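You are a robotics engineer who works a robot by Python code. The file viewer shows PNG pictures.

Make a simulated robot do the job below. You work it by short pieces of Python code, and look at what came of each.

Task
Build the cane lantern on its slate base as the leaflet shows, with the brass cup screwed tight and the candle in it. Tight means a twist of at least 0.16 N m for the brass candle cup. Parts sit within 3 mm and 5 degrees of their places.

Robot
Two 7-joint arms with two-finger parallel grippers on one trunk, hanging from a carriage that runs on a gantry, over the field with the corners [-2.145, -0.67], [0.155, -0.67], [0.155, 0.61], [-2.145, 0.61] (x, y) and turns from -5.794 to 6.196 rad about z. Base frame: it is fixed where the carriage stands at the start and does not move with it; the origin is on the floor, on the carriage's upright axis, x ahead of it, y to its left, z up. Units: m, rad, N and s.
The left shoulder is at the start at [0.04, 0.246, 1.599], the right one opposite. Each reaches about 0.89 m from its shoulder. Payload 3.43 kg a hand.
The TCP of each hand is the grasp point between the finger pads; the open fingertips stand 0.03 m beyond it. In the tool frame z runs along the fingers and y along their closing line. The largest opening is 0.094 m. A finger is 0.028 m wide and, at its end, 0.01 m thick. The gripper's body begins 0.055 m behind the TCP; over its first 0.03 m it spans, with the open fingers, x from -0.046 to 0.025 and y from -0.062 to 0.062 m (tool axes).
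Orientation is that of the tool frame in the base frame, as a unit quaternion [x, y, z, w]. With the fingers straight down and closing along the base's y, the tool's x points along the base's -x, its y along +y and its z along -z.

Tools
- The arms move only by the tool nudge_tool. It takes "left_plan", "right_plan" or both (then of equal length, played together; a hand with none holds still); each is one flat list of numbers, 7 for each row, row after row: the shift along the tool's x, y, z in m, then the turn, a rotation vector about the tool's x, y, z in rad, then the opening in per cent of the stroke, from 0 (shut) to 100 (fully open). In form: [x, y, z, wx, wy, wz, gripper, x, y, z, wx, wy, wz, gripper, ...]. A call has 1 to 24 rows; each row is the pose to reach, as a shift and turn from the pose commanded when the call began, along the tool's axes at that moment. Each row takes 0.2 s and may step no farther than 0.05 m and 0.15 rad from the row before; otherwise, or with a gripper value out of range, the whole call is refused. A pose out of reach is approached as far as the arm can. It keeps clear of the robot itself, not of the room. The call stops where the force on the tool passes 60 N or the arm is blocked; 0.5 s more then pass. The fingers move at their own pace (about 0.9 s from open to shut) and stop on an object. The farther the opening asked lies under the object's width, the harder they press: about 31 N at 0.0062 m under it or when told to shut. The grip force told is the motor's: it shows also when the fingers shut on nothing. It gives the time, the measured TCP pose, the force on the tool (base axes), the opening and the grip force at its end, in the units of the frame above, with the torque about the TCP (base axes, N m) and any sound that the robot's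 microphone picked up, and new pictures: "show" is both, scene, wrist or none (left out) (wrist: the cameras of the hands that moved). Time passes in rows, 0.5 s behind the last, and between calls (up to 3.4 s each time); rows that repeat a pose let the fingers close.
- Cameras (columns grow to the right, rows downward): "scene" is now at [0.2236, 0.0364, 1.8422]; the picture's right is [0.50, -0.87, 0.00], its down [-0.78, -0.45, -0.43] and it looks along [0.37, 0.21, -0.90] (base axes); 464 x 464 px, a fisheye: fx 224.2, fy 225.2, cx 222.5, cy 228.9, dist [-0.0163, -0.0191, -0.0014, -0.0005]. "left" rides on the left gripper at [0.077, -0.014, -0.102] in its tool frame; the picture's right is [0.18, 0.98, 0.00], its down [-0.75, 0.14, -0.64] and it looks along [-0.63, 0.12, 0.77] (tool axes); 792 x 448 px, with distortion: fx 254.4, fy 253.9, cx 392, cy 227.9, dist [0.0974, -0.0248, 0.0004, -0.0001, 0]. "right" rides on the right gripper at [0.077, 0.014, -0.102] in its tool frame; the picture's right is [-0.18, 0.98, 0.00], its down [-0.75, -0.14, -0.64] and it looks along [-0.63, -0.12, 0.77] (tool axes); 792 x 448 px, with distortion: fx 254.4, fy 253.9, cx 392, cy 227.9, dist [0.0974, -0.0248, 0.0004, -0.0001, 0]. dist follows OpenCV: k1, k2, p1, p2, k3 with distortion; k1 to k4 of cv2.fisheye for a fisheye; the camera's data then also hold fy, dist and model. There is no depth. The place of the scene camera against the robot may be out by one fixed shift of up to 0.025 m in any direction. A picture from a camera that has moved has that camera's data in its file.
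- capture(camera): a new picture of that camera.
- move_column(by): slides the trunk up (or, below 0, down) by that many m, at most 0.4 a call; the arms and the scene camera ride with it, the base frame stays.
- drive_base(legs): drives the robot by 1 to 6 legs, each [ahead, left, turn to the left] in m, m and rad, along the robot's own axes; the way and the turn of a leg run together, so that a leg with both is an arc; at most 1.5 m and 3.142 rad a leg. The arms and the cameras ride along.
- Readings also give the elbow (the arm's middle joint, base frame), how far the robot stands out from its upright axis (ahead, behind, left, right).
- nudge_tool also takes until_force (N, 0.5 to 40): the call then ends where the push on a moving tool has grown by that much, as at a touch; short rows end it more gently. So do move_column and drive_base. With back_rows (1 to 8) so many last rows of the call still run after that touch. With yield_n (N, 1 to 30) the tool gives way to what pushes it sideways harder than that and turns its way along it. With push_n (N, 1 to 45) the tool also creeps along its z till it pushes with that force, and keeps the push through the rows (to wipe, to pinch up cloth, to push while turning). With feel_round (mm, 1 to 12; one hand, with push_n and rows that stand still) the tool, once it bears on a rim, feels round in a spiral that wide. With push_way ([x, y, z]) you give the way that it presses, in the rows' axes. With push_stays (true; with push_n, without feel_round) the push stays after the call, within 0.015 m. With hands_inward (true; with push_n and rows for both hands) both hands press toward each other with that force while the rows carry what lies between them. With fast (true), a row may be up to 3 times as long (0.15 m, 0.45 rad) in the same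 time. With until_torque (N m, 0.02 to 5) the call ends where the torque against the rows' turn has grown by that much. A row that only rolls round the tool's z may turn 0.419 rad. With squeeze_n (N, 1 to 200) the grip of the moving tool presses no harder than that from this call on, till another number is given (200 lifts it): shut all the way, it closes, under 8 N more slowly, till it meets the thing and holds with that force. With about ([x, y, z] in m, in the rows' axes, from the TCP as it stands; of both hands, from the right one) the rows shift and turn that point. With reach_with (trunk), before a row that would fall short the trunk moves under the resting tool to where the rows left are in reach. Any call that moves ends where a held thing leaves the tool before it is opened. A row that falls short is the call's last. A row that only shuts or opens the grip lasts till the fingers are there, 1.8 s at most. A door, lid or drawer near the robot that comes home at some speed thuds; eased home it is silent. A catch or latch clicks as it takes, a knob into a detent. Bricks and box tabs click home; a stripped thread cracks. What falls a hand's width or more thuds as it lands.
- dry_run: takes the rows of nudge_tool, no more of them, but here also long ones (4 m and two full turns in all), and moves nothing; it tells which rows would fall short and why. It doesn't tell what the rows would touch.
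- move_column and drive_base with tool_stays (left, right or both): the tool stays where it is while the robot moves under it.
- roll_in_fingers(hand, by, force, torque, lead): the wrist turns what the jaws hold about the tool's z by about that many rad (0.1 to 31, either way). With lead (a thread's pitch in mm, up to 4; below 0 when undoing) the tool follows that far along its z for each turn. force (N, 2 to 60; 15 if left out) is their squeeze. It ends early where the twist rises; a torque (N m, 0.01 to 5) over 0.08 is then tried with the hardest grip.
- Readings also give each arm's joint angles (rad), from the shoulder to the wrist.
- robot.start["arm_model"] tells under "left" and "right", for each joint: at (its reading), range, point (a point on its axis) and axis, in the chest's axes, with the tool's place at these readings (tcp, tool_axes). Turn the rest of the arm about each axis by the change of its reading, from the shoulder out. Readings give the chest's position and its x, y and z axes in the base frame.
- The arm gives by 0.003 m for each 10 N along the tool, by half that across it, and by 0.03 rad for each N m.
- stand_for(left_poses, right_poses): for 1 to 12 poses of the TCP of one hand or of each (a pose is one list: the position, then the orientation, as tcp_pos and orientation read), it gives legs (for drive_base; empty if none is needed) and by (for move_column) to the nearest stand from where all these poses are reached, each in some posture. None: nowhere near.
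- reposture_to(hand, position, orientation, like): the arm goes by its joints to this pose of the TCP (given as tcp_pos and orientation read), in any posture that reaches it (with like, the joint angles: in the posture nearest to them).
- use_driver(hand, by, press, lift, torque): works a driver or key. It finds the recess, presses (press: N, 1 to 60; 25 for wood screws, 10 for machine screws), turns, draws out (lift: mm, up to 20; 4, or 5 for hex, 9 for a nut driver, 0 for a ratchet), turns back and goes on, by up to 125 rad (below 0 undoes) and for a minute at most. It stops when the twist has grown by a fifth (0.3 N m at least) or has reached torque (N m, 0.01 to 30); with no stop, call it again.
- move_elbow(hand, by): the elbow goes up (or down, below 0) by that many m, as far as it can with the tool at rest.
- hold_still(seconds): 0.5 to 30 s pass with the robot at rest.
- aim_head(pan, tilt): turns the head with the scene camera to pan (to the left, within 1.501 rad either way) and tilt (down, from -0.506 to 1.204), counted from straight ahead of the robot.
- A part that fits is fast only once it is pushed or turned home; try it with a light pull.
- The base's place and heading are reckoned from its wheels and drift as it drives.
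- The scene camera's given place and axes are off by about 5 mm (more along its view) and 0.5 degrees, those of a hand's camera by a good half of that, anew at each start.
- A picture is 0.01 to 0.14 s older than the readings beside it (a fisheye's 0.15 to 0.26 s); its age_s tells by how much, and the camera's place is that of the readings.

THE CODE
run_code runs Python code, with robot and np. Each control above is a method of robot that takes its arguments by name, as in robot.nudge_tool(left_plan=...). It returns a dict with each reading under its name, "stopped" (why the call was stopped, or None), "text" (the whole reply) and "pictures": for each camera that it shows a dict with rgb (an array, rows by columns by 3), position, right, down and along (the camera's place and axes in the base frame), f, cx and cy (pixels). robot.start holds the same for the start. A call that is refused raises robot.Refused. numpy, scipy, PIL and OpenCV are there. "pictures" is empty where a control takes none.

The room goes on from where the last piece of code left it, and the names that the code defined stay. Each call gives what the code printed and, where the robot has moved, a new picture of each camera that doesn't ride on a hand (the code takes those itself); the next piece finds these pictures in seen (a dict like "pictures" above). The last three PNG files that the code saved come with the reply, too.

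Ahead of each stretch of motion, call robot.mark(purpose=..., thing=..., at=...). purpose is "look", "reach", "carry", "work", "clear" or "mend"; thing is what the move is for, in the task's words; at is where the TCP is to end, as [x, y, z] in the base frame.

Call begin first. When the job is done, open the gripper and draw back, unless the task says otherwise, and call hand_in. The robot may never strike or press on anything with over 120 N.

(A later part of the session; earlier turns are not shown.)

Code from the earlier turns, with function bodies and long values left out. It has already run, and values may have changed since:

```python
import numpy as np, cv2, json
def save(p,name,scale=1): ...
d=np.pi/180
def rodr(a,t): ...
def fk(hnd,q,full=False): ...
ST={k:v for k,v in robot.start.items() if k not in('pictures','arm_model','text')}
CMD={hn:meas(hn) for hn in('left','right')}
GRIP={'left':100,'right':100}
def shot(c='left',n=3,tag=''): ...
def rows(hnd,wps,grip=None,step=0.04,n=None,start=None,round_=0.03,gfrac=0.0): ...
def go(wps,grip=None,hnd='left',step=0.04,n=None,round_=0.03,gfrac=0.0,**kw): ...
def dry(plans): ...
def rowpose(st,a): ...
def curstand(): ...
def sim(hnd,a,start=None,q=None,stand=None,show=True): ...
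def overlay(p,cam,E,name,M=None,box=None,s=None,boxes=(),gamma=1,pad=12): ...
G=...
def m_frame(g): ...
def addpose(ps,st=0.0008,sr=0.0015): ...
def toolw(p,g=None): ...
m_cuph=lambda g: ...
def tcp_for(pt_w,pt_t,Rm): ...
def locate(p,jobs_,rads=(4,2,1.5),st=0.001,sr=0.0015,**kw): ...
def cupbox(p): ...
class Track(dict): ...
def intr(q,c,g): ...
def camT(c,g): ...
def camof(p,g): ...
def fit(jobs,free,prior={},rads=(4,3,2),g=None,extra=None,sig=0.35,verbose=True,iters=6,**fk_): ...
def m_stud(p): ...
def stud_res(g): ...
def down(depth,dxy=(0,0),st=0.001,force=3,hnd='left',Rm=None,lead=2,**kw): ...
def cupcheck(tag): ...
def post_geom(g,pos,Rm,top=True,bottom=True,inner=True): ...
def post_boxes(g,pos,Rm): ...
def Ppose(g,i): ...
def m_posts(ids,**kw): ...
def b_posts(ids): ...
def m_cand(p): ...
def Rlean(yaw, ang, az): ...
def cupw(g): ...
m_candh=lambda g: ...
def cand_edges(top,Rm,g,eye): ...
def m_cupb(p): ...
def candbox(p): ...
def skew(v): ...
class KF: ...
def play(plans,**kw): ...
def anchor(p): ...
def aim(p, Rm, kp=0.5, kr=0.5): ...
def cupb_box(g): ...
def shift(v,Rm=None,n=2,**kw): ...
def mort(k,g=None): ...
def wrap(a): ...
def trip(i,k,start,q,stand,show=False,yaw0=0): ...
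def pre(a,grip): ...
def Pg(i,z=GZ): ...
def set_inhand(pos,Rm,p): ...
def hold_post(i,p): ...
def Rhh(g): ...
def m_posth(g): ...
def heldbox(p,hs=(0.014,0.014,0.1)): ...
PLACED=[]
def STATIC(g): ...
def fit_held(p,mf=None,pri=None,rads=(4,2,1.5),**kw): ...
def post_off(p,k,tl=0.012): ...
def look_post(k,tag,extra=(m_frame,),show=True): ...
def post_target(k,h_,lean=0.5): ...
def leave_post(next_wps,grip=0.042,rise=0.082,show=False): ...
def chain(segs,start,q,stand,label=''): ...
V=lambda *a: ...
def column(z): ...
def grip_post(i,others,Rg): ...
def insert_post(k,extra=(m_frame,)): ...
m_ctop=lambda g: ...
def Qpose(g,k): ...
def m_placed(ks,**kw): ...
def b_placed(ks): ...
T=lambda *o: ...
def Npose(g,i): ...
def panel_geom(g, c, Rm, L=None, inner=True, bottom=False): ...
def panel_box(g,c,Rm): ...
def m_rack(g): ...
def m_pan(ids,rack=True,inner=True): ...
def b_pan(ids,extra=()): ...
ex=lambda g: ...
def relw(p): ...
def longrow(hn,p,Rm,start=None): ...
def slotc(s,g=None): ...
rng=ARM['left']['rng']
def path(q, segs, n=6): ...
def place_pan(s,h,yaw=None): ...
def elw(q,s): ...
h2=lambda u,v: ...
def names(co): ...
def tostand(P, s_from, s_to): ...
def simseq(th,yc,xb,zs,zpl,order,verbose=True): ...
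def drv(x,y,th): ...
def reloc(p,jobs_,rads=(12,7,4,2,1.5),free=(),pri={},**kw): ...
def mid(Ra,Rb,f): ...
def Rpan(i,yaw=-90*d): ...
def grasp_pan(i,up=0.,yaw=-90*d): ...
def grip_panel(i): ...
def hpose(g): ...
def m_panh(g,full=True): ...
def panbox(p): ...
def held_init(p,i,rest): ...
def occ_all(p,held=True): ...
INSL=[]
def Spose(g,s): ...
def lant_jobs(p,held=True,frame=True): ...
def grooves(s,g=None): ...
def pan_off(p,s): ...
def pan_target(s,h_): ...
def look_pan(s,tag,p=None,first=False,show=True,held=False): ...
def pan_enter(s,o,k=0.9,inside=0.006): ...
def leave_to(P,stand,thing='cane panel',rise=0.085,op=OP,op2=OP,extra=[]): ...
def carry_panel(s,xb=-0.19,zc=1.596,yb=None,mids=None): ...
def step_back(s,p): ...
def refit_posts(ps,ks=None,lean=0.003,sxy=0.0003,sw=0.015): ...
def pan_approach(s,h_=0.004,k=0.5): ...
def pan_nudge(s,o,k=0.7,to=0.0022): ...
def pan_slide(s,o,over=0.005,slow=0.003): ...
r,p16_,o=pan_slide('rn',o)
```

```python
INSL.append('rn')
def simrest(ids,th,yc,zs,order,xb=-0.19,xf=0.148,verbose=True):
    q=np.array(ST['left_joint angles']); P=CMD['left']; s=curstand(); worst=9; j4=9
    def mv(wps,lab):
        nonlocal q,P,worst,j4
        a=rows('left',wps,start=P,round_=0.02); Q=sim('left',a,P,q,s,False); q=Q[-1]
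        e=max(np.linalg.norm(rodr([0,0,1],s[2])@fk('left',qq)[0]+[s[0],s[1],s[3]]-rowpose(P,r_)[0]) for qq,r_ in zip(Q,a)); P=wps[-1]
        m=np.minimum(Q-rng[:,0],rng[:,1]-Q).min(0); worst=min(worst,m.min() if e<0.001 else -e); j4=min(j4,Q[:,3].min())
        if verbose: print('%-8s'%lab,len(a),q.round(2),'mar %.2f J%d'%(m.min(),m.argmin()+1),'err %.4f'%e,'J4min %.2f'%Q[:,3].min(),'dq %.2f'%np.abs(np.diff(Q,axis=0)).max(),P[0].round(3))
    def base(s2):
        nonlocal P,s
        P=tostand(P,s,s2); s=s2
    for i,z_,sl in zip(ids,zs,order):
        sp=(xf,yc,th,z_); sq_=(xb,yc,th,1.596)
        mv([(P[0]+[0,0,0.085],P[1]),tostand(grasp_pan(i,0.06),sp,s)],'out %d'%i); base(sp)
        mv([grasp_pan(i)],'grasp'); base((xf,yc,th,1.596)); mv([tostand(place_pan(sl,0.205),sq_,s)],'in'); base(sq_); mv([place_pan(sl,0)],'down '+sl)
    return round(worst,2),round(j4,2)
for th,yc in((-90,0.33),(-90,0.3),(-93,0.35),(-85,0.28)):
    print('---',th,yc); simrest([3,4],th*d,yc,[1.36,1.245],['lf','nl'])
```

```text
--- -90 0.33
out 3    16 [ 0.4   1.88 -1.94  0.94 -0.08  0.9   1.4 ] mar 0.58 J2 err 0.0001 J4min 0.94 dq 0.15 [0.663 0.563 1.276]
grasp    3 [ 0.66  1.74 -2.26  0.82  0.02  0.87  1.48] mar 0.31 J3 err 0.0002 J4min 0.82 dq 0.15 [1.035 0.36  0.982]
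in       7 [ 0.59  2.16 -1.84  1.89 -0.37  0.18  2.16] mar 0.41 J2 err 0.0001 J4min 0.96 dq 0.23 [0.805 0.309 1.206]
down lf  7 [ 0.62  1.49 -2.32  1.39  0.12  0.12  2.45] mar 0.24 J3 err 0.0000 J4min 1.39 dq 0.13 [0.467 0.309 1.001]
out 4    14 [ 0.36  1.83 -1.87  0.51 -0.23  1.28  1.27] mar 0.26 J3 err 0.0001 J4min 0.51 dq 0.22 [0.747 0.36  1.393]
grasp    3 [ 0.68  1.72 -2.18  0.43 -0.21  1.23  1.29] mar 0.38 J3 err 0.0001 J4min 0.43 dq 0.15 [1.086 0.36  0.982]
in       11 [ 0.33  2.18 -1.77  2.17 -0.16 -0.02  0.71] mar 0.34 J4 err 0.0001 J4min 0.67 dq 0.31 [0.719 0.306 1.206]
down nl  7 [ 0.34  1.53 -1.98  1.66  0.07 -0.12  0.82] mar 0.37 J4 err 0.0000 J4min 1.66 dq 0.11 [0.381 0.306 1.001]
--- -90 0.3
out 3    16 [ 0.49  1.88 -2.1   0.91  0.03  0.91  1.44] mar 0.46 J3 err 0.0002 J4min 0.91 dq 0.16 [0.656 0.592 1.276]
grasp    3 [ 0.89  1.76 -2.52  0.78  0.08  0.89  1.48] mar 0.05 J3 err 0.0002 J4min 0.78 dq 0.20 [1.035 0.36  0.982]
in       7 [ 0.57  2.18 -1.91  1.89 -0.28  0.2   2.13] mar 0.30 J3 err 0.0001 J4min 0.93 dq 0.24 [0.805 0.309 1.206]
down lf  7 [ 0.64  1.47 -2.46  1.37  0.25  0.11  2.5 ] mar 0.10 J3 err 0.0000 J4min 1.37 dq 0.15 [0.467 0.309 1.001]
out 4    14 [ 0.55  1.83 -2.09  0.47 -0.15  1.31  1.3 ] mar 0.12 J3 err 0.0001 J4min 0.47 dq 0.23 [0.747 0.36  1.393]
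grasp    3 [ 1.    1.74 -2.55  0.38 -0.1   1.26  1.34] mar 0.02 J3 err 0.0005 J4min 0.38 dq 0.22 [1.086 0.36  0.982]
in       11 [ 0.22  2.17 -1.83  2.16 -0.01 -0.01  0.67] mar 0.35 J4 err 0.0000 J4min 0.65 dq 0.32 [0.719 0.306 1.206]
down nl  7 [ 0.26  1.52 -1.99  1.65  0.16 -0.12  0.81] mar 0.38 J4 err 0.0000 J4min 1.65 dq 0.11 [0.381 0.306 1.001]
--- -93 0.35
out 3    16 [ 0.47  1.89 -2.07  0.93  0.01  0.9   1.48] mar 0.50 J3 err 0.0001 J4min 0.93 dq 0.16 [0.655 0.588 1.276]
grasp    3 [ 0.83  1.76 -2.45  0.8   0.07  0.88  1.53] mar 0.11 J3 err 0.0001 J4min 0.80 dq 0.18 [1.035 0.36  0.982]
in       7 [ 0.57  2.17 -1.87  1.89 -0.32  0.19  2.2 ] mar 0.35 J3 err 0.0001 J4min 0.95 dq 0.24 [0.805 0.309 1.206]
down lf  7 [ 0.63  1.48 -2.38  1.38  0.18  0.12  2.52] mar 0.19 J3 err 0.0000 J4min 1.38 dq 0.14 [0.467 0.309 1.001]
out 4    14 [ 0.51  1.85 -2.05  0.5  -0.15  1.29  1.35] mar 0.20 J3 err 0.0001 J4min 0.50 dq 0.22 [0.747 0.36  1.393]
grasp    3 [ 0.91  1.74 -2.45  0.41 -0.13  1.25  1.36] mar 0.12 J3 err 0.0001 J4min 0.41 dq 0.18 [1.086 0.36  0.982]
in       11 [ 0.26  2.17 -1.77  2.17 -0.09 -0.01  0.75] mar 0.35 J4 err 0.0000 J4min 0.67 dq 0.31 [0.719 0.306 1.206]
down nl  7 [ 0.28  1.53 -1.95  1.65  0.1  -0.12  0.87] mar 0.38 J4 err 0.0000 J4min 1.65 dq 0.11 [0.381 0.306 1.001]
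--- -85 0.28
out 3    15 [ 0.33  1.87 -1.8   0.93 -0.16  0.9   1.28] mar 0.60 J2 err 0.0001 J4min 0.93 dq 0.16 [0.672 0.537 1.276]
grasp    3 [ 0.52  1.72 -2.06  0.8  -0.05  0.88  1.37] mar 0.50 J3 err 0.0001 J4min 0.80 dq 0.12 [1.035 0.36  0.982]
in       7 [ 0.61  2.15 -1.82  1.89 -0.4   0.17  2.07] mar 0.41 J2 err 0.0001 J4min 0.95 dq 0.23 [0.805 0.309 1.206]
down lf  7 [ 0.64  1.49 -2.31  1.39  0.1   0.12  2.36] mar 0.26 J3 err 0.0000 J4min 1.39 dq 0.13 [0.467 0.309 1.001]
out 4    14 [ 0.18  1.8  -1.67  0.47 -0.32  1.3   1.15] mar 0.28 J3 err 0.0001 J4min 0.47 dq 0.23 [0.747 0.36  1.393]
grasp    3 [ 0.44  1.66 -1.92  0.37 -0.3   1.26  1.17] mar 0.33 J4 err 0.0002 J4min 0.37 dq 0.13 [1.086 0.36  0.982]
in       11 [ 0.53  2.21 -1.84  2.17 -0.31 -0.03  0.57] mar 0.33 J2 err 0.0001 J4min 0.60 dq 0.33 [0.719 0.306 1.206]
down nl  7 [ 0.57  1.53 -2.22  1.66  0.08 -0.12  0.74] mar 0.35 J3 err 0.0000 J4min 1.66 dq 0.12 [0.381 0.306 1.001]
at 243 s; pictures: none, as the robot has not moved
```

```python
for th,yc in((-78,0.3),(-78,0.27),(-78,0.24),(-81,0.29)):
    print('---',th,yc); simrest([3,4],th*d,yc,[1.36,1.235],['lf','nl'],xf=0.15)
```

```text
--- -78 0.3
out 3    14 [ 0.04  1.78 -1.07  0.85 -0.78  0.77  0.86] mar 0.69 J5 err 0.0001 J4min 0.85 dq 0.18 [0.687 0.41  1.276]
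grasp    3 [-0.37  1.65 -0.72  0.74 -0.69  0.77  0.9 ] mar 0.70 J5 err 0.0001 J4min 0.74 dq 0.23 [1.035 0.36  0.982]
in       7 [ 0.6   2.04 -1.56  1.89 -0.62  0.12  2.1 ] mar 0.53 J2 err 0.0001 J4min 0.89 dq 0.27 [0.807 0.309 1.206]
down lf  7 [ 0.51  1.48 -1.85  1.4  -0.24  0.09  2.18] mar 0.57 J2 err 0.0000 J4min 1.40 dq 0.10 [0.467 0.309 1.001]
out 4    14 [-0.59  1.86 -0.8   0.46 -0.59  1.28  0.99] mar 0.43 J4 err 0.0002 J4min 0.46 dq 0.32 [0.745 0.36  1.403]
grasp    3 [-0.73  1.79 -0.67  0.49 -0.43  1.2   1.13] mar 0.42 J1 err 0.0001 J4min 0.47 dq 0.08 [1.086 0.36  0.982]
in       11 [ 0.64  2.1  -1.62  2.17 -0.6  -0.07  0.62] mar 0.35 J4 err 0.0001 J4min 0.62 dq 0.58 [0.721 0.306 1.206]
down nl  7 [ 0.56  1.51 -1.93  1.66 -0.2  -0.14  0.66] mar 0.38 J4 err 0.0000 J4min 1.66 dq 0.10 [0.381 0.306 1.001]
--- -78 0.27
out 3    14 [ 0.1   1.81 -1.27  0.89 -0.61  0.83  0.96] mar 0.67 J2 err 0.0001 J4min 0.89 dq 0.17 [0.687 0.44  1.276]
grasp    3 [ 0.02  1.66 -1.18  0.74 -0.6   0.8   0.93] mar 0.71 J4 err 0.0002 J4min 0.74 dq 0.08 [1.035 0.36  0.982]
in       7 [ 0.59  2.08 -1.63  1.89 -0.54  0.14  2.06] mar 0.49 J2 err 0.0002 J4min 0.92 dq 0.25 [0.807 0.309 1.206]
down lf  7 [ 0.53  1.5  -1.95  1.4  -0.15  0.11  2.19] mar 0.53 J2 err 0.0000 J4min 1.40 dq 0.11 [0.467 0.309 1.001]
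out 4    14 [-0.45  1.84 -0.97  0.47 -0.51  1.29  1.02] mar 0.43 J4 err 0.0002 J4min 0.47 dq 0.29 [0.745 0.36  1.403]
grasp    3 [-0.59  1.76 -0.85  0.47 -0.35  1.21  1.15] mar 0.44 J4 err 0.0001 J4min 0.47 dq 0.07 [1.086 0.36  0.982]
in       11 [ 0.6   2.14 -1.69  2.17 -0.5  -0.06  0.56] mar 0.34 J4 err 0.0001 J4min 0.62 dq 0.50 [0.721 0.306 1.206]
down nl  7 [ 0.56  1.52 -2.02  1.66 -0.11 -0.13  0.64] mar 0.38 J4 err 0.0000 J4min 1.66 dq 0.11 [0.381 0.306 1.001]
--- -78 0.24
out 3    14 [ 0.16  1.83 -1.43  0.89 -0.45  0.87  1.03] mar 0.65 J2 err 0.0001 J4min 0.89 dq 0.17 [0.687 0.47  1.276]
grasp    3 [ 0.17  1.67 -1.48  0.76 -0.4   0.85  1.05] mar 0.73 J4 err 0.0000 J4min 0.76 dq 0.08 [1.035 0.36  0.982]
in       7 [ 0.57  2.11 -1.7   1.89 -0.47  0.16  2.02] mar 0.46 J2 err 0.0001 J4min 0.92 dq 0.24 [0.807 0.309 1.206]
down lf  7 [ 0.54  1.5  -2.07  1.39 -0.05  0.12  2.2 ] mar 0.50 J3 err 0.0000 J4min 1.39 dq 0.11 [0.467 0.309 1.001]
out 4    14 [-0.31  1.81 -1.15  0.44 -0.41  1.32  1.06] mar 0.41 J4 err 0.0001 J4min 0.44 dq 0.23 [0.745 0.36  1.403]
grasp    3 [-0.44  1.72 -1.04  0.43 -0.27  1.24  1.18] mar 0.39 J4 err 0.0002 J4min 0.43 dq 0.07 [1.086 0.36  0.982]
in       11 [ 0.54  2.18 -1.75  2.16 -0.39 -0.03  0.51] mar 0.35 J4 err 0.0001 J4min 0.61 dq 0.40 [0.721 0.306 1.206]
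down nl  7 [ 0.54  1.53 -2.08  1.65 -0.02 -0.12  0.63] mar 0.38 J4 err 0.0000 J4min 1.65 dq 0.11 [0.381 0.306 1.001]
--- -81 0.29
out 3    14 [ 0.17  1.84 -1.43  0.93 -0.47  0.85  1.08] mar 0.64 J2 err 0.0000 J4min 0.93 dq 0.16 [0.682 0.466 1.276]
grasp    3 [ 0.19  1.7  -1.48  0.81 -0.42  0.83  1.11] mar 0.76 J2 err 0.0000 J4min 0.81 dq 0.07 [1.035 0.36  0.982]
in       7 [ 0.58  2.09 -1.67  1.9  -0.51  0.15  2.09] mar 0.47 J2 err 0.0001 J4min 0.96 dq 0.23 [0.807 0.309 1.206]
down lf  7 [ 0.54  1.5  -2.01  1.4  -0.1   0.11  2.25] mar 0.52 J2 err 0.0000 J4min 1.40 dq 0.11 [0.467 0.309 1.001]
out 4    14 [-0.25  1.84 -1.17  0.51 -0.48  1.27  1.06] mar 0.47 J4 err 0.0002 J4min 0.51 dq 0.22 [0.745 0.36  1.403]
grasp    3 [-0.36  1.74 -1.07  0.49 -0.37  1.21  1.14] mar 0.45 J4 err 0.0001 J4min 0.49 dq 0.05 [1.086 0.36  0.982]
in       11 [ 0.55  2.15 -1.7   2.17 -0.44 -0.05  0.61] mar 0.34 J4 err 0.0001 J4min 0.64 dq 0.37 [0.721 0.306 1.206]
down nl  7 [ 0.51  1.53 -2.    1.66 -0.08 -0.13  0.69] mar 0.37 J4 err 0.0000 J4min 1.66 dq 0.11 [0.381 0.306 1.001]
at 243 s; pictures: none, as the robot has not moved
```

```python
def fetch_panel(i,S,up=0.06):
    a=leave_to(grasp_pan(i,up),S)
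    robot.mark(purpose='reach',thing='cane panel',at=[float(x) for x in grasp_pan(i)[0]])
    play({'left':a}); pl=shot('left',5,'leaving'); Ms=locate(pl,lant_jobs(pl,False),thr=3,rads=(5,3,2,1.5),st=0.0015,sr=0.003); anchor(pl); save(pl,'b.png',2)
    drv(*S[:3]); column(S[3]); p=shot('left',5,'over N%d'%i); ids=list(range(i,5))
    Ms=reloc(p,[(m_pan(ids),b_pan(ids)),m_frame],thr=3,rads=(9,6,4,2,1.5)); anchor(p)
    print(toolw(p)[0],grasp_pan(i,up)[0]); overlay(p,camof(p,G),m_pan(ids)(G),'a.png',Ms[0],boxes=b_pan(ids)(G),gamma=0.8); return pl,p
S3=(0.152,0.30,-81*d,1.36)
pl3,p17_=fetch_panel(3,S3)
```

```text
14 [ 0.17  1.85 -1.39  0.94 -0.52  0.83  1.06] J4min 0.94 [0.68  0.456 1.276]
every row is in reach
t 244.0 stopped None tcp [0.3834 0.2209 1.    ] yaw -43.07 z [ 0.0011 -0.0026 -1.    ] F [0.6, 0.9, -0.8] M [-0.02, 0.03, -0.01] open 0.0324 0.1 q [ 0.41  1.36 -1.39  1.53 -0.6  -0.16  2.24]
t 247.3 stopped None tcp [0.6776 0.4554 1.2747] yaw -86.67 z [ 0.0154  0.0075 -0.9999] F [-0.1, -0.5, 0.2] M [0.02, -0.01, -0.01] open 0.0324 0.0 q [ 0.14  1.86 -1.38  0.96 -0.49  0.83  1.09]
res [(79, 66, 0.16), (79, 779, 0.36), (79, 125, 0.15)]
pose corr [ 2.9  0.3  0.6 -0.9  1.9 -0. ]
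innov [-1.8 -1.1 -0.3  5.2  5.1  2.5] err now [-1.1 -0.7 -0.1  4.3  4.4  1.8]
leg [ 0.1098  0.3341 -0.056 ]
trunk travel left (down, up): [-0.746, 0.035]
robot x, y, heading: [0.1548, 0.3014, -1.428]
stand [ 0.1543  0.2967 -1.4282  1.5944] -81.83100581403932
t 249.8 stopped None tcp [1.0338 0.3439 1.2758] yaw -90.65 z [ 0.017   0.0056 -0.9998] F [0.0, 0.8, -0.2] M [0.01, -0.01, -0.04] open 0.0324 0.1 q [ 0.14  1.86 -1.38  0.97 -0.49  0.82  1.09]
cmd-meas [ 0.0021 -0.0003  0.0005]
['trunk travel left (down, up): [-0.513, 0.268]'] None
t 253.1 stopped None tcp [1.0348 0.3447 1.0436] yaw -90.65 z [ 0.017   0.0056 -0.9998] F [-0.8, 0.3, 0.2] M [-0.01, 0.02, 0.02] open 0.0324 0.1 q [ 0.14  1.86 -1.38  0.97 -0.5   0.82  1.09]
s6x=-0.0007(0.0010) s6y=-0.0003(0.0015) s6t=-0.0009(0.0020)
res [(80, 500, 0.36), (80, 294, 0.11)]
pose corr [ 0.   0.  -1.4  2.1  1.3 -0. ]
innov [-2.3 -0.3 -0.4  6.6  2.3  3.1] err now [-0.1 -0.  -0.1  4.4  1.5  0.8]
[1.0336 0.3433 1.0429] [1.0334 0.36   1.042 ]
at 253 s; pictures: scene, b.png, a.png
```

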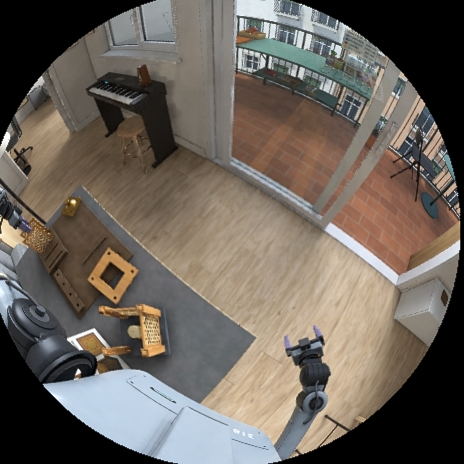

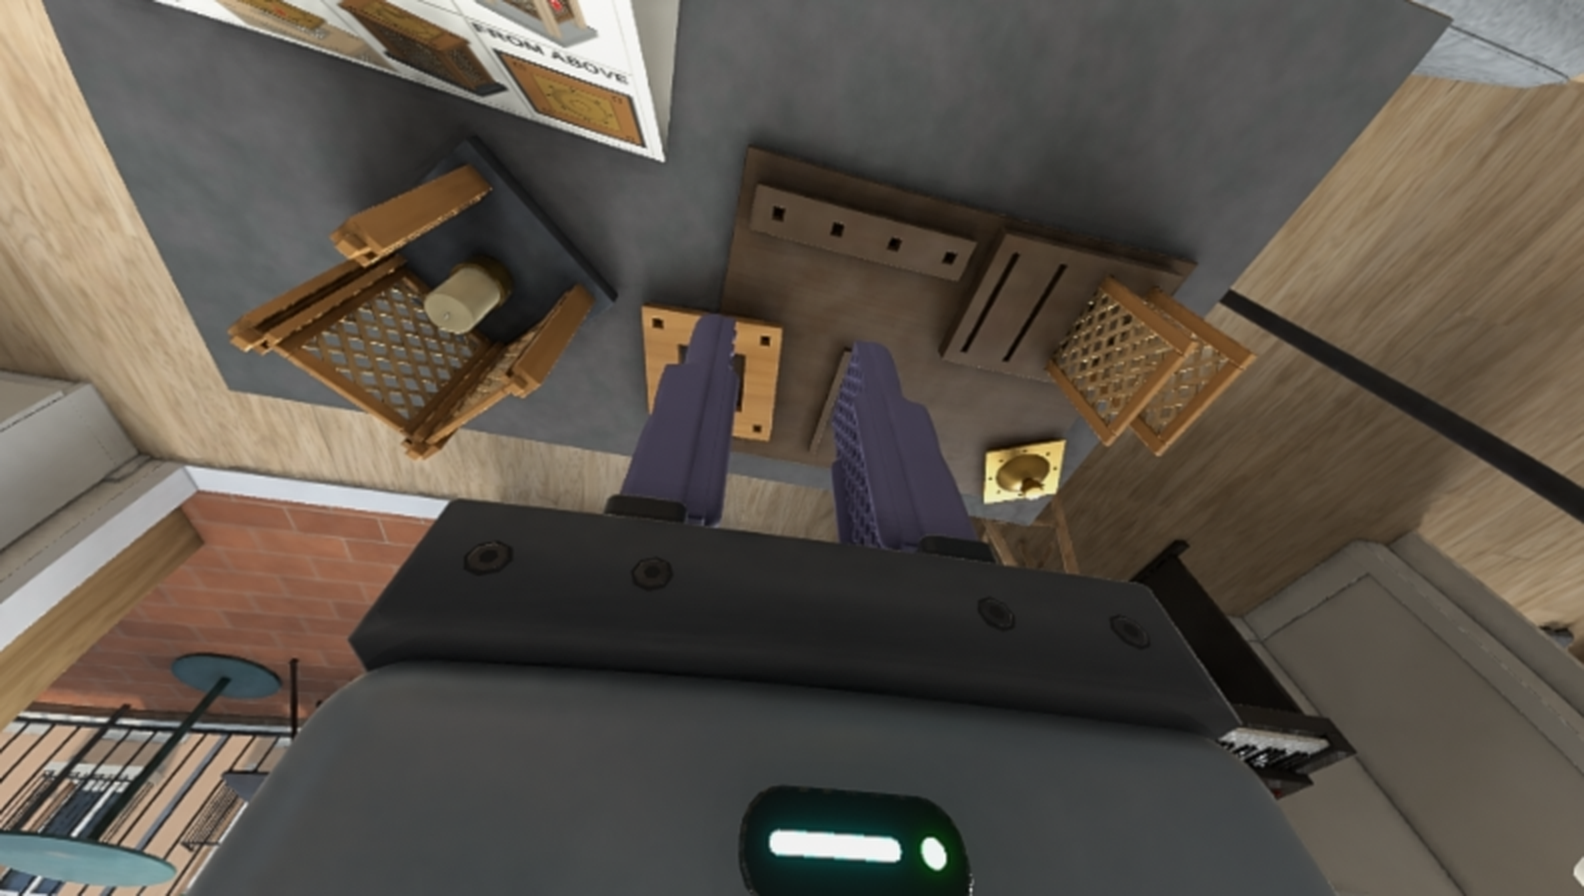

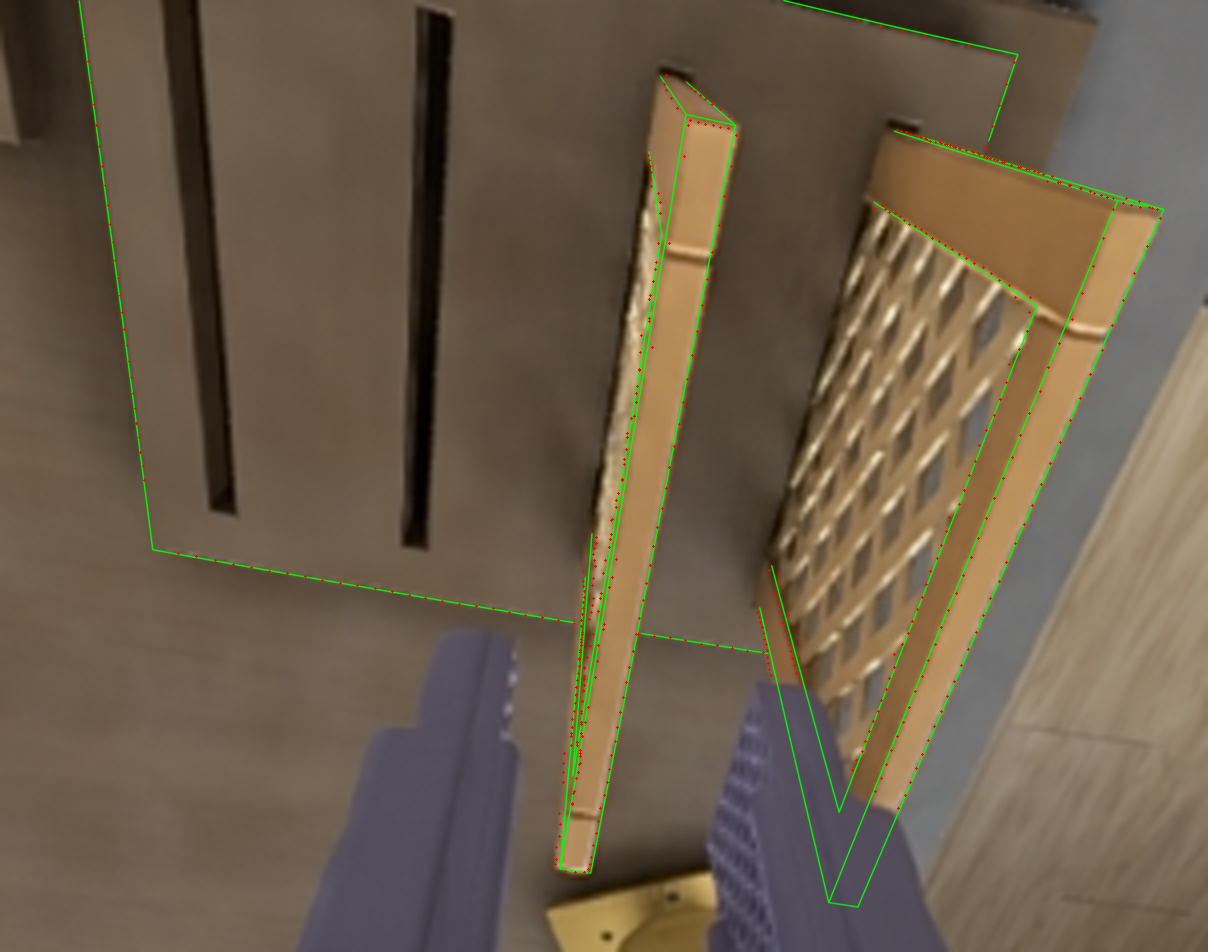

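```python
def refit_pan(p,ids):
    free=['N%d%s'%(i,k) for i in ids for k in('x','y','rx','ry','rz')]; pri={'N%d%s'%(i,k):s_ for i in ids for k,s_ in(('x',0.0005),('y',0.0004),('rx',(0,0.0007)),('ry',(-0.03,0.004)),('rz',(0,0.002)))}
    pk,pp=addpose([p],0.001,0.002); Ms,sd=fit([(p,m_pan(ids),b_pan(ids)),(p,m_frame)],free+pk,{**pri,**pp},rads=(2,1.5,1.2),thr=3); anchor(p)
refit_pan(p17_,[3,4])
p18=grip_panel(3); held_init(p18,3,[4])
```

```text
N3x=1.0326(0.0001) N3y=0.3600(0.0001) N3rx=0.0001(0.0007) N3ry=-0.0369(0.0013) N3rz=0.0004(0.0010) N4x=1.0847(0.0002) N4y=0.3610(0.0001) N4rx=0.0003(0.0006) N4ry=-0.0271(0.0016) N4rz=-0.0006(0.0013)
res [(80, 492, 0.26), (80, 294, 0.1)]
innov [-0.3  0.4  0.4  4.   0.2  1.5] err now [-0.2  0.2  0.2  3.   0.1  0.9]
every row is in reach
t 255.2 stopped None tcp [1.0355 0.3612 0.9796] yaw -90.16 z [ 0.0198  0.0028 -0.9998] F [-0.7, 0.3, -1.1] M [0.0, 0.0, -0.04] open 0.0095 31.0 q [ 0.24  1.72 -1.56  0.86 -0.37  0.81  1.15]
res [(81, 291, 0.4), (81, 175, 0.12)]
pose corr [-1.3 -0.2 -1.  -2.7 -2.7  0.6]
innov [-0.6  1.9 -1.  -1.1 -1.4 -1.3] err now [-0.4  1.3 -0.7 -1.  -1.1 -1. ]
in hand from rack [ -1.9  -0.9 -14.1] [-16.5   2.5  -2. ]
hx=-0.0011(0.0001) hy=0.0002(0.0001) hz=-0.0139(0.0004) hrx=-0.0016(0.0021) hry=0.0049(0.0026) hrz=-0.0003(0.0027)
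res [(1081, 134, 0.28)]
at 255 s; pictures: scene, a.png
```

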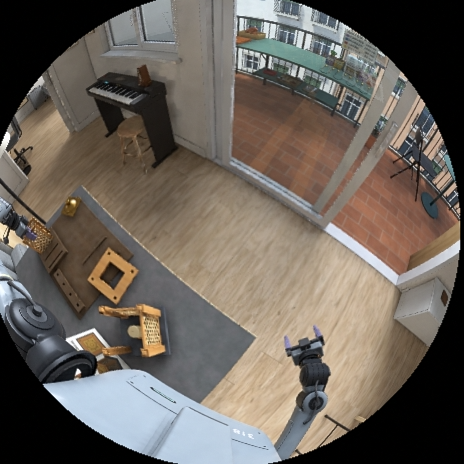

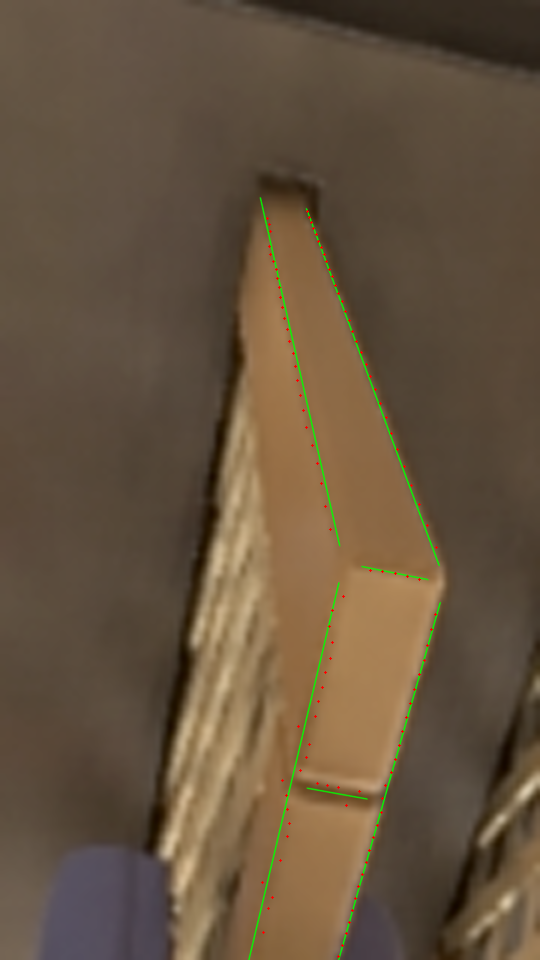

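```python
p19=carry_panel('lf'); p20,o=step_back('lf',p19)
Ms=refit_posts([(pl3,False),(p20,True)]); o=pan_off(p20,'lf')
overlay(p20,camof(p20,G),m_placed(PLACED)(G),'b.png',Ms[4],boxes=occ_all(p20,True)(G),gamma=0.8)
```

```text
7 [ 0.59  2.1  -1.69  1.9  -0.49  0.14  2.1 ] J4min 1.0
every row is in reach
['trunk travel left (down, up): [-0.748, 0.033]'] None
t 258.6 stopped None tcp [1.0348 0.3612 1.2165] yaw -90.00 z [ 0.0198  0.     -0.9998] F [-1.2, 0.7, -0.4] M [0.0, -0.01, -0.03] open 0.0095 31.4 q [ 0.24  1.72 -1.56  0.86 -0.37  0.81  1.15]
t 260.5 stopped None tcp [0.8133 0.3123 1.2048] yaw -43.69 z [ 0.0041 -0.0059 -1.    ] F [0.5, -0.4, 0.0] M [0.01, 0.02, 0.01] open 0.0095 30.4 q [ 0.58  2.11 -1.68  1.91 -0.49  0.15  2.09]
hx=-0.0011(0.0001) hy=0.0004(0.0001) hz=-0.0134(0.0003) hrx=0.0030(0.0006) hry=0.0049(0.0011) hrz=0.0033(0.0019)
res [(1082, 189, 0.18)]
res [(82, 182, 0.08)]
pose corr [ 0.4 -0.3  0.1 -0.9 -0.1 -0. ]
innov [ 0.7  2.3 -0.2 -1.  -1.2 -2. ] err now [ 0.4  1.  -0.1 -0.8 -0.9  0.4]
[-0.3449 -0.0023  0.0007]
leg [-0.0466 -0.3417  0.    ]
trunk travel left (down, up): [-0.746, 0.035]
robot x, y, heading: [-0.1933, 0.2933, -1.433]
stand [-0.1947  0.2955 -1.434   1.5935] -82.16077779698635
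t 262.9 stopped None tcp [0.4624 0.3065 1.2068] yaw -44.05 z [ 0.0041 -0.006  -1.    ] F [-0.4, 0.1, 0.4] M [0.0, 0.0, 0.01] open 0.0095 31.0 q [ 0.58  2.11 -1.68  1.91 -0.49  0.15  2.09]
cmd-meas [-0.0003 -0.0013 -0.0015]
hx=-0.0009(0.0001) hy=0.0002(0.0001) hz=-0.0137(0.0003) hrx=0.0024(0.0006) hry=0.0040(0.0012) hrz=0.0011(0.0018)
res [(1083, 189, 0.21)]
s7x=-0.0007(0.0010) s7y=-0.0011(0.0010) s7t=0.0003(0.0020)
res [(83, 7, 0.15), (83, 388, 0.25), (83, 40, 0.19)]
pose corr [ 0.  -0.   1.4 -0.8 -0.3  0. ]
innov [-0.6  1.7  0.9 -1.7 -1.4 -2.1] err now [-0.   0.   0.4 -1.2 -1.  -0.5]
corner offs mm {'along': np.float64(1.91), 'near': np.float64(5.01), 'far': np.float64(6.21), 'hn': np.float64(36.01), 'hf': np.float64(36.34), 'lean': np.float64(-4.12), 'tilt': np.float64(3.44)}
far x -0.77(0.18) y -0.12(0.19) w 27.95(9.24) rx 0.98(1.68) ry 1.61(1.58) top [-0.5  -0.29]
right x -0.14(0.20) y -0.27(0.22) w -2.96(8.65) rx -3.43(1.68) ry 1.88(1.39) top [0.18 0.31]
near x 0.22(0.20) y -0.17(0.21) w 1.00(7.14) rx -0.76(1.52) ry 0.21(1.30) top [ 0.25 -0.04]
left x 0.18(0.19) y -0.33(0.17) w 13.52(5.54) rx 0.90(1.31) ry -1.10(1.31) top [-0.01 -0.48]
corner offs mm {'along': np.float64(1.49), 'near': np.float64(5.08), 'far': np.float64(5.96), 'hn': np.float64(34.12), 'hf': np.float64(34.54), 'lean': np.float64(-2.53), 'tilt': np.float64(4.2)}
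at 263 s; pictures: scene, c.png, a.png, b.png
```

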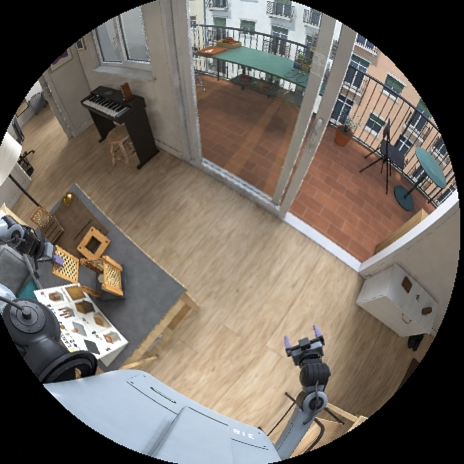

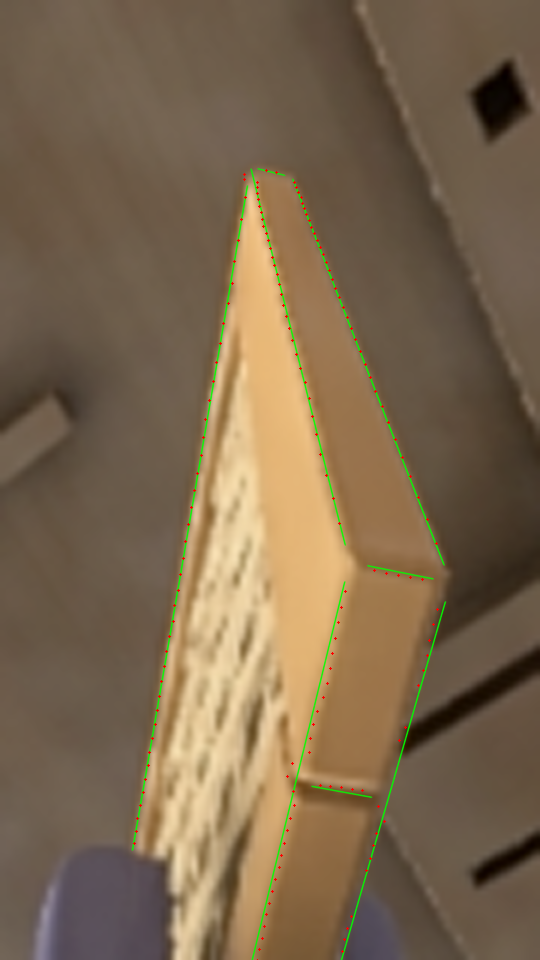

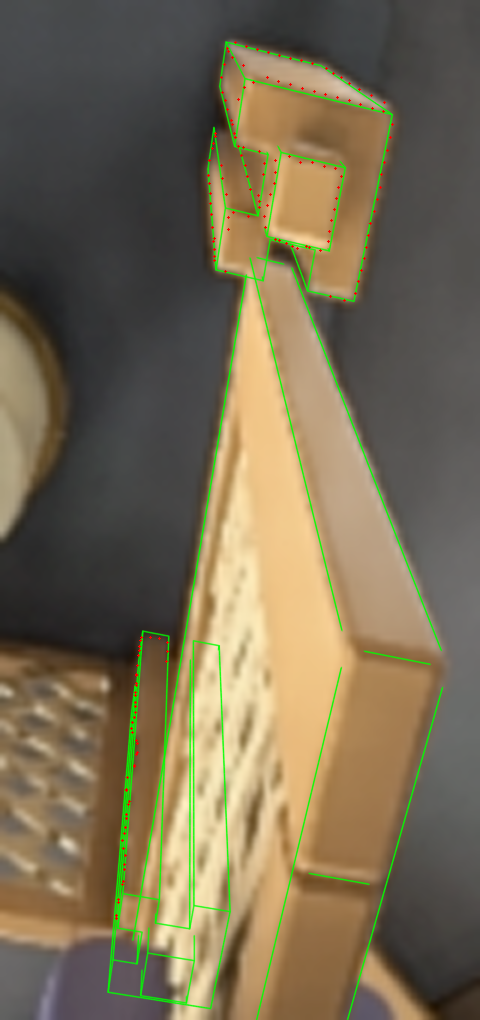

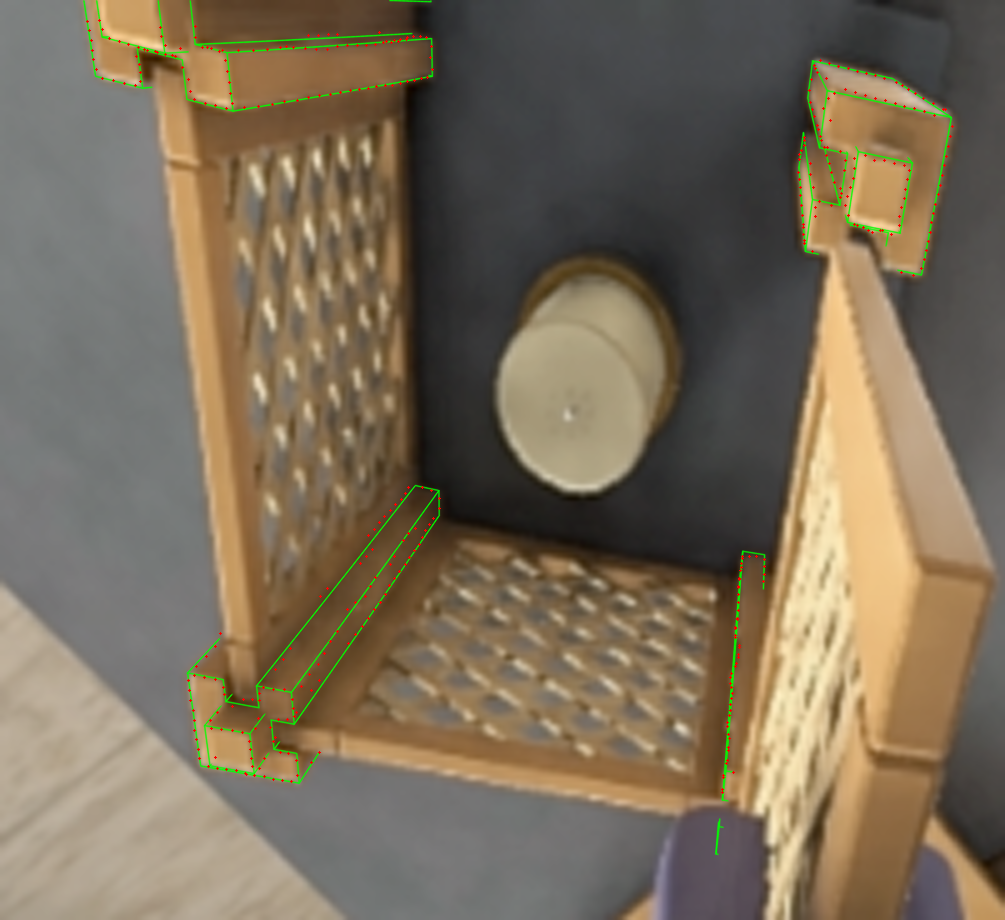

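```python
def pan_approach(s,o,h_=0.004,k=0.4,under=0.001):
    e=aim(*pan_target(s,G['pL']+h_),k,k); v=o['along']*o['u']+(o['near']+o['far'])/2*o['n']; L=np.linalg.norm(v); e=(e[0]+v/L*min(under,0.35*L),e[1])
    r=go([(e[0]+[0,0,0.014],e[1]),e],step=0.007,round_=0.005,until_force=4)
    return look_pan(s,'at '+s)
anchor(p20); p21,o=pan_approach('lf',o)
```

```text
innov [-0.3 -0.5 -1.5 -0.6 -2.7 -0.1] err now [-0.2 -0.3 -0.9 -0.4 -2.  -0.1]
t 264.8 stopped None tcp [0.4666 0.3084 1.1747] yaw -43.54 z [ 0.0022 -0.0052 -1.    ] F [-0.3, 0.2, -0.9] M [0.0, -0.02, 0.02] open 0.0095 30.8 q [ 0.59  2.03 -1.74  1.83 -0.44  0.14  2.1 ]
res [(84, 1, 0.53), (84, 389, 0.24), (84, 38, 0.11)]
pose corr [-0.4 -0.6 -1.2  0.6 -1.7 -1.6]
innov [ 0.8 -0.9 -0.9 -3.2 -1.5 -0.4] err now [ 0.6 -0.6 -0.6 -2.6 -1.2 -0.2]
corner offs mm {'along': np.float64(-1.33), 'near': np.float64(1.14), 'far': np.float64(1.19), 'hn': np.float64(3.37), 'hf': np.float64(3.62), 'lean': np.float64(-1.74), 'tilt': np.float64(2.58)}
at 265 s; pictures: scene, a.png, b.png
```

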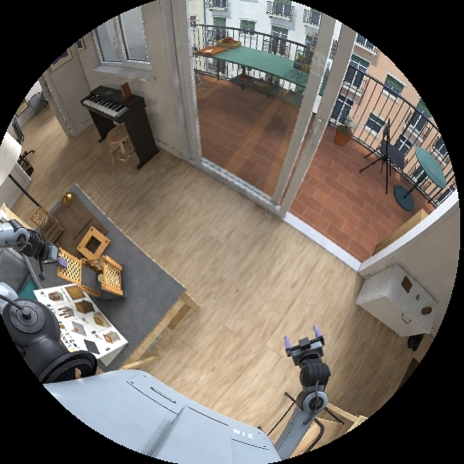

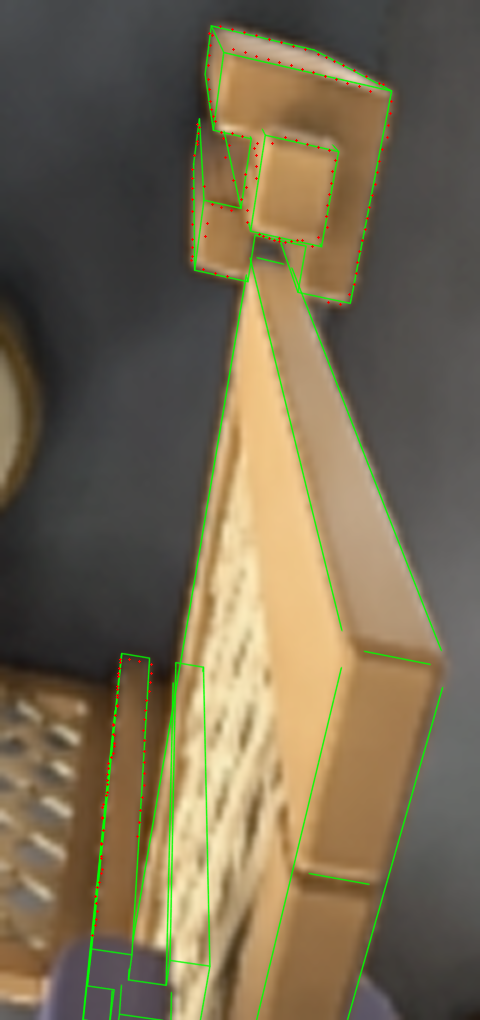

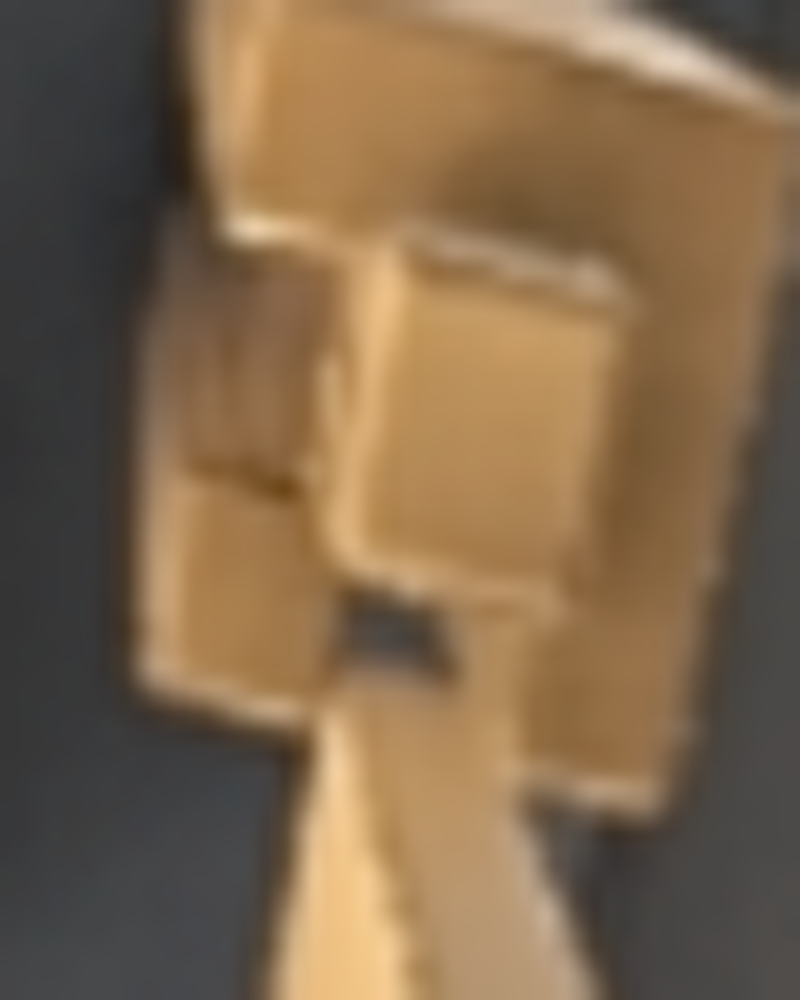

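```python
r,p22_,o=pan_enter('lf',o,k=0.68)
```

```text
t 267.1 stopped None tcp [0.4648 0.3114 1.1648] yaw -43.54 z [ 0.0067 -0.0048 -1.    ] F [0.5, -0.3, -0.9] M [-0.02, 0.0, -0.01] open 0.0095 30.8 q [ 0.59  2.   -1.76  1.82 -0.41  0.13  2.1 ]
res [(85, 2, 0.37), (85, 441, 0.27), (85, 32, 0.18)]
pose corr [-0.2 -1.2 -0.6  0.8 -1.9 -1.3]
innov [-0.6  0.1 -0.6 -2.6 -0.7 -1.3] err now [-0.4  0.1 -0.5 -2.1 -0.6 -1. ]
corner offs mm {'along': np.float64(0.88), 'near': np.float64(0.67), 'far': np.float64(0.83), 'hn': np.float64(-6.14), 'hf': np.float64(-5.92), 'lean': np.float64(-2.08), 'tilt': np.float64(2.24)}
at 267 s; pictures: scene, a.png, b.png
```

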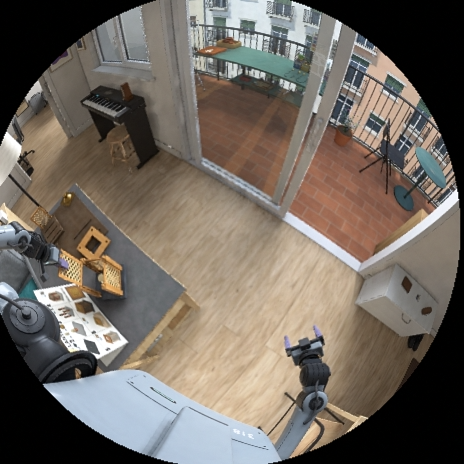

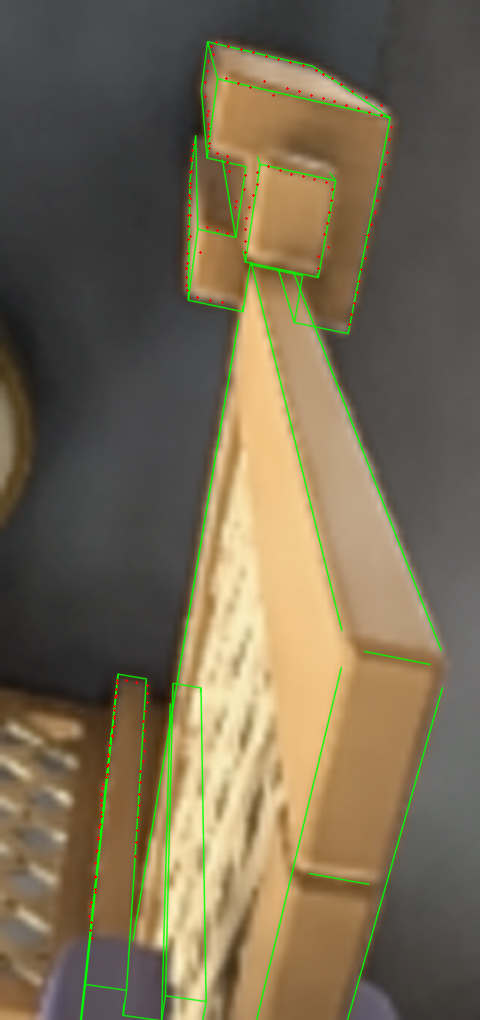

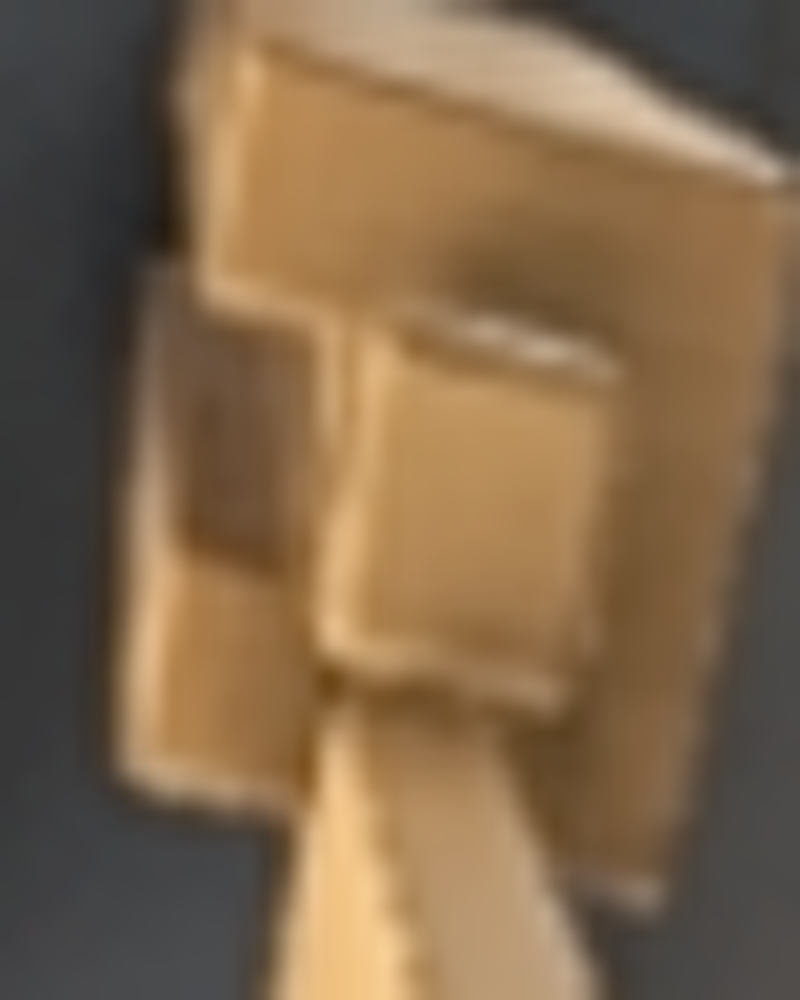

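```python
r,p23_,o=pan_slide('lf',o)
```

```text
every row is in reach
stopped in row 24 (left hand): the force on the tool changed by as much as was asked; the commanded pose now lies on the row's line, as far along as the tool got
t 275.7 stopped stopped in row 24 (left hand): the force on the tool changed by as much as was asked; the commanded pose now lies on the row's line, as far along as the tool got tcp [0.4656 0.3091 0.999 ] yaw -43.58 z [-0.0033 -0.003  -1.    ] F [-0.1, 0.0, 0.9] M [-0.01, 0.01, -0.02] open 0.0095 31.0 q [ 0.5   1.5  -2.    1.39 -0.07  0.13  2.26]
res [(86, 3, 0.09), (86, 458, 0.41)]
pose corr [ 0.2 -0.6  1.2  4.6 -1.2  7.3]
innov [-0.8  0.9  0.9  4.5  4.4  8. ] err now [-0.5  0.5  0.3  3.7  3.6  6.5]
corner offs mm {'along': np.float64(2.29), 'near': np.float64(0.29), 'far': np.float64(-0.5), 'hn': np.float64(-170.07), 'hf': np.float64(-170.71), 'lean': np.float64(-0.69), 'tilt': np.float64(-5.94)}
bottom above base mm -0.3490902727834033
at 276 s; pictures: scene, c.png
```

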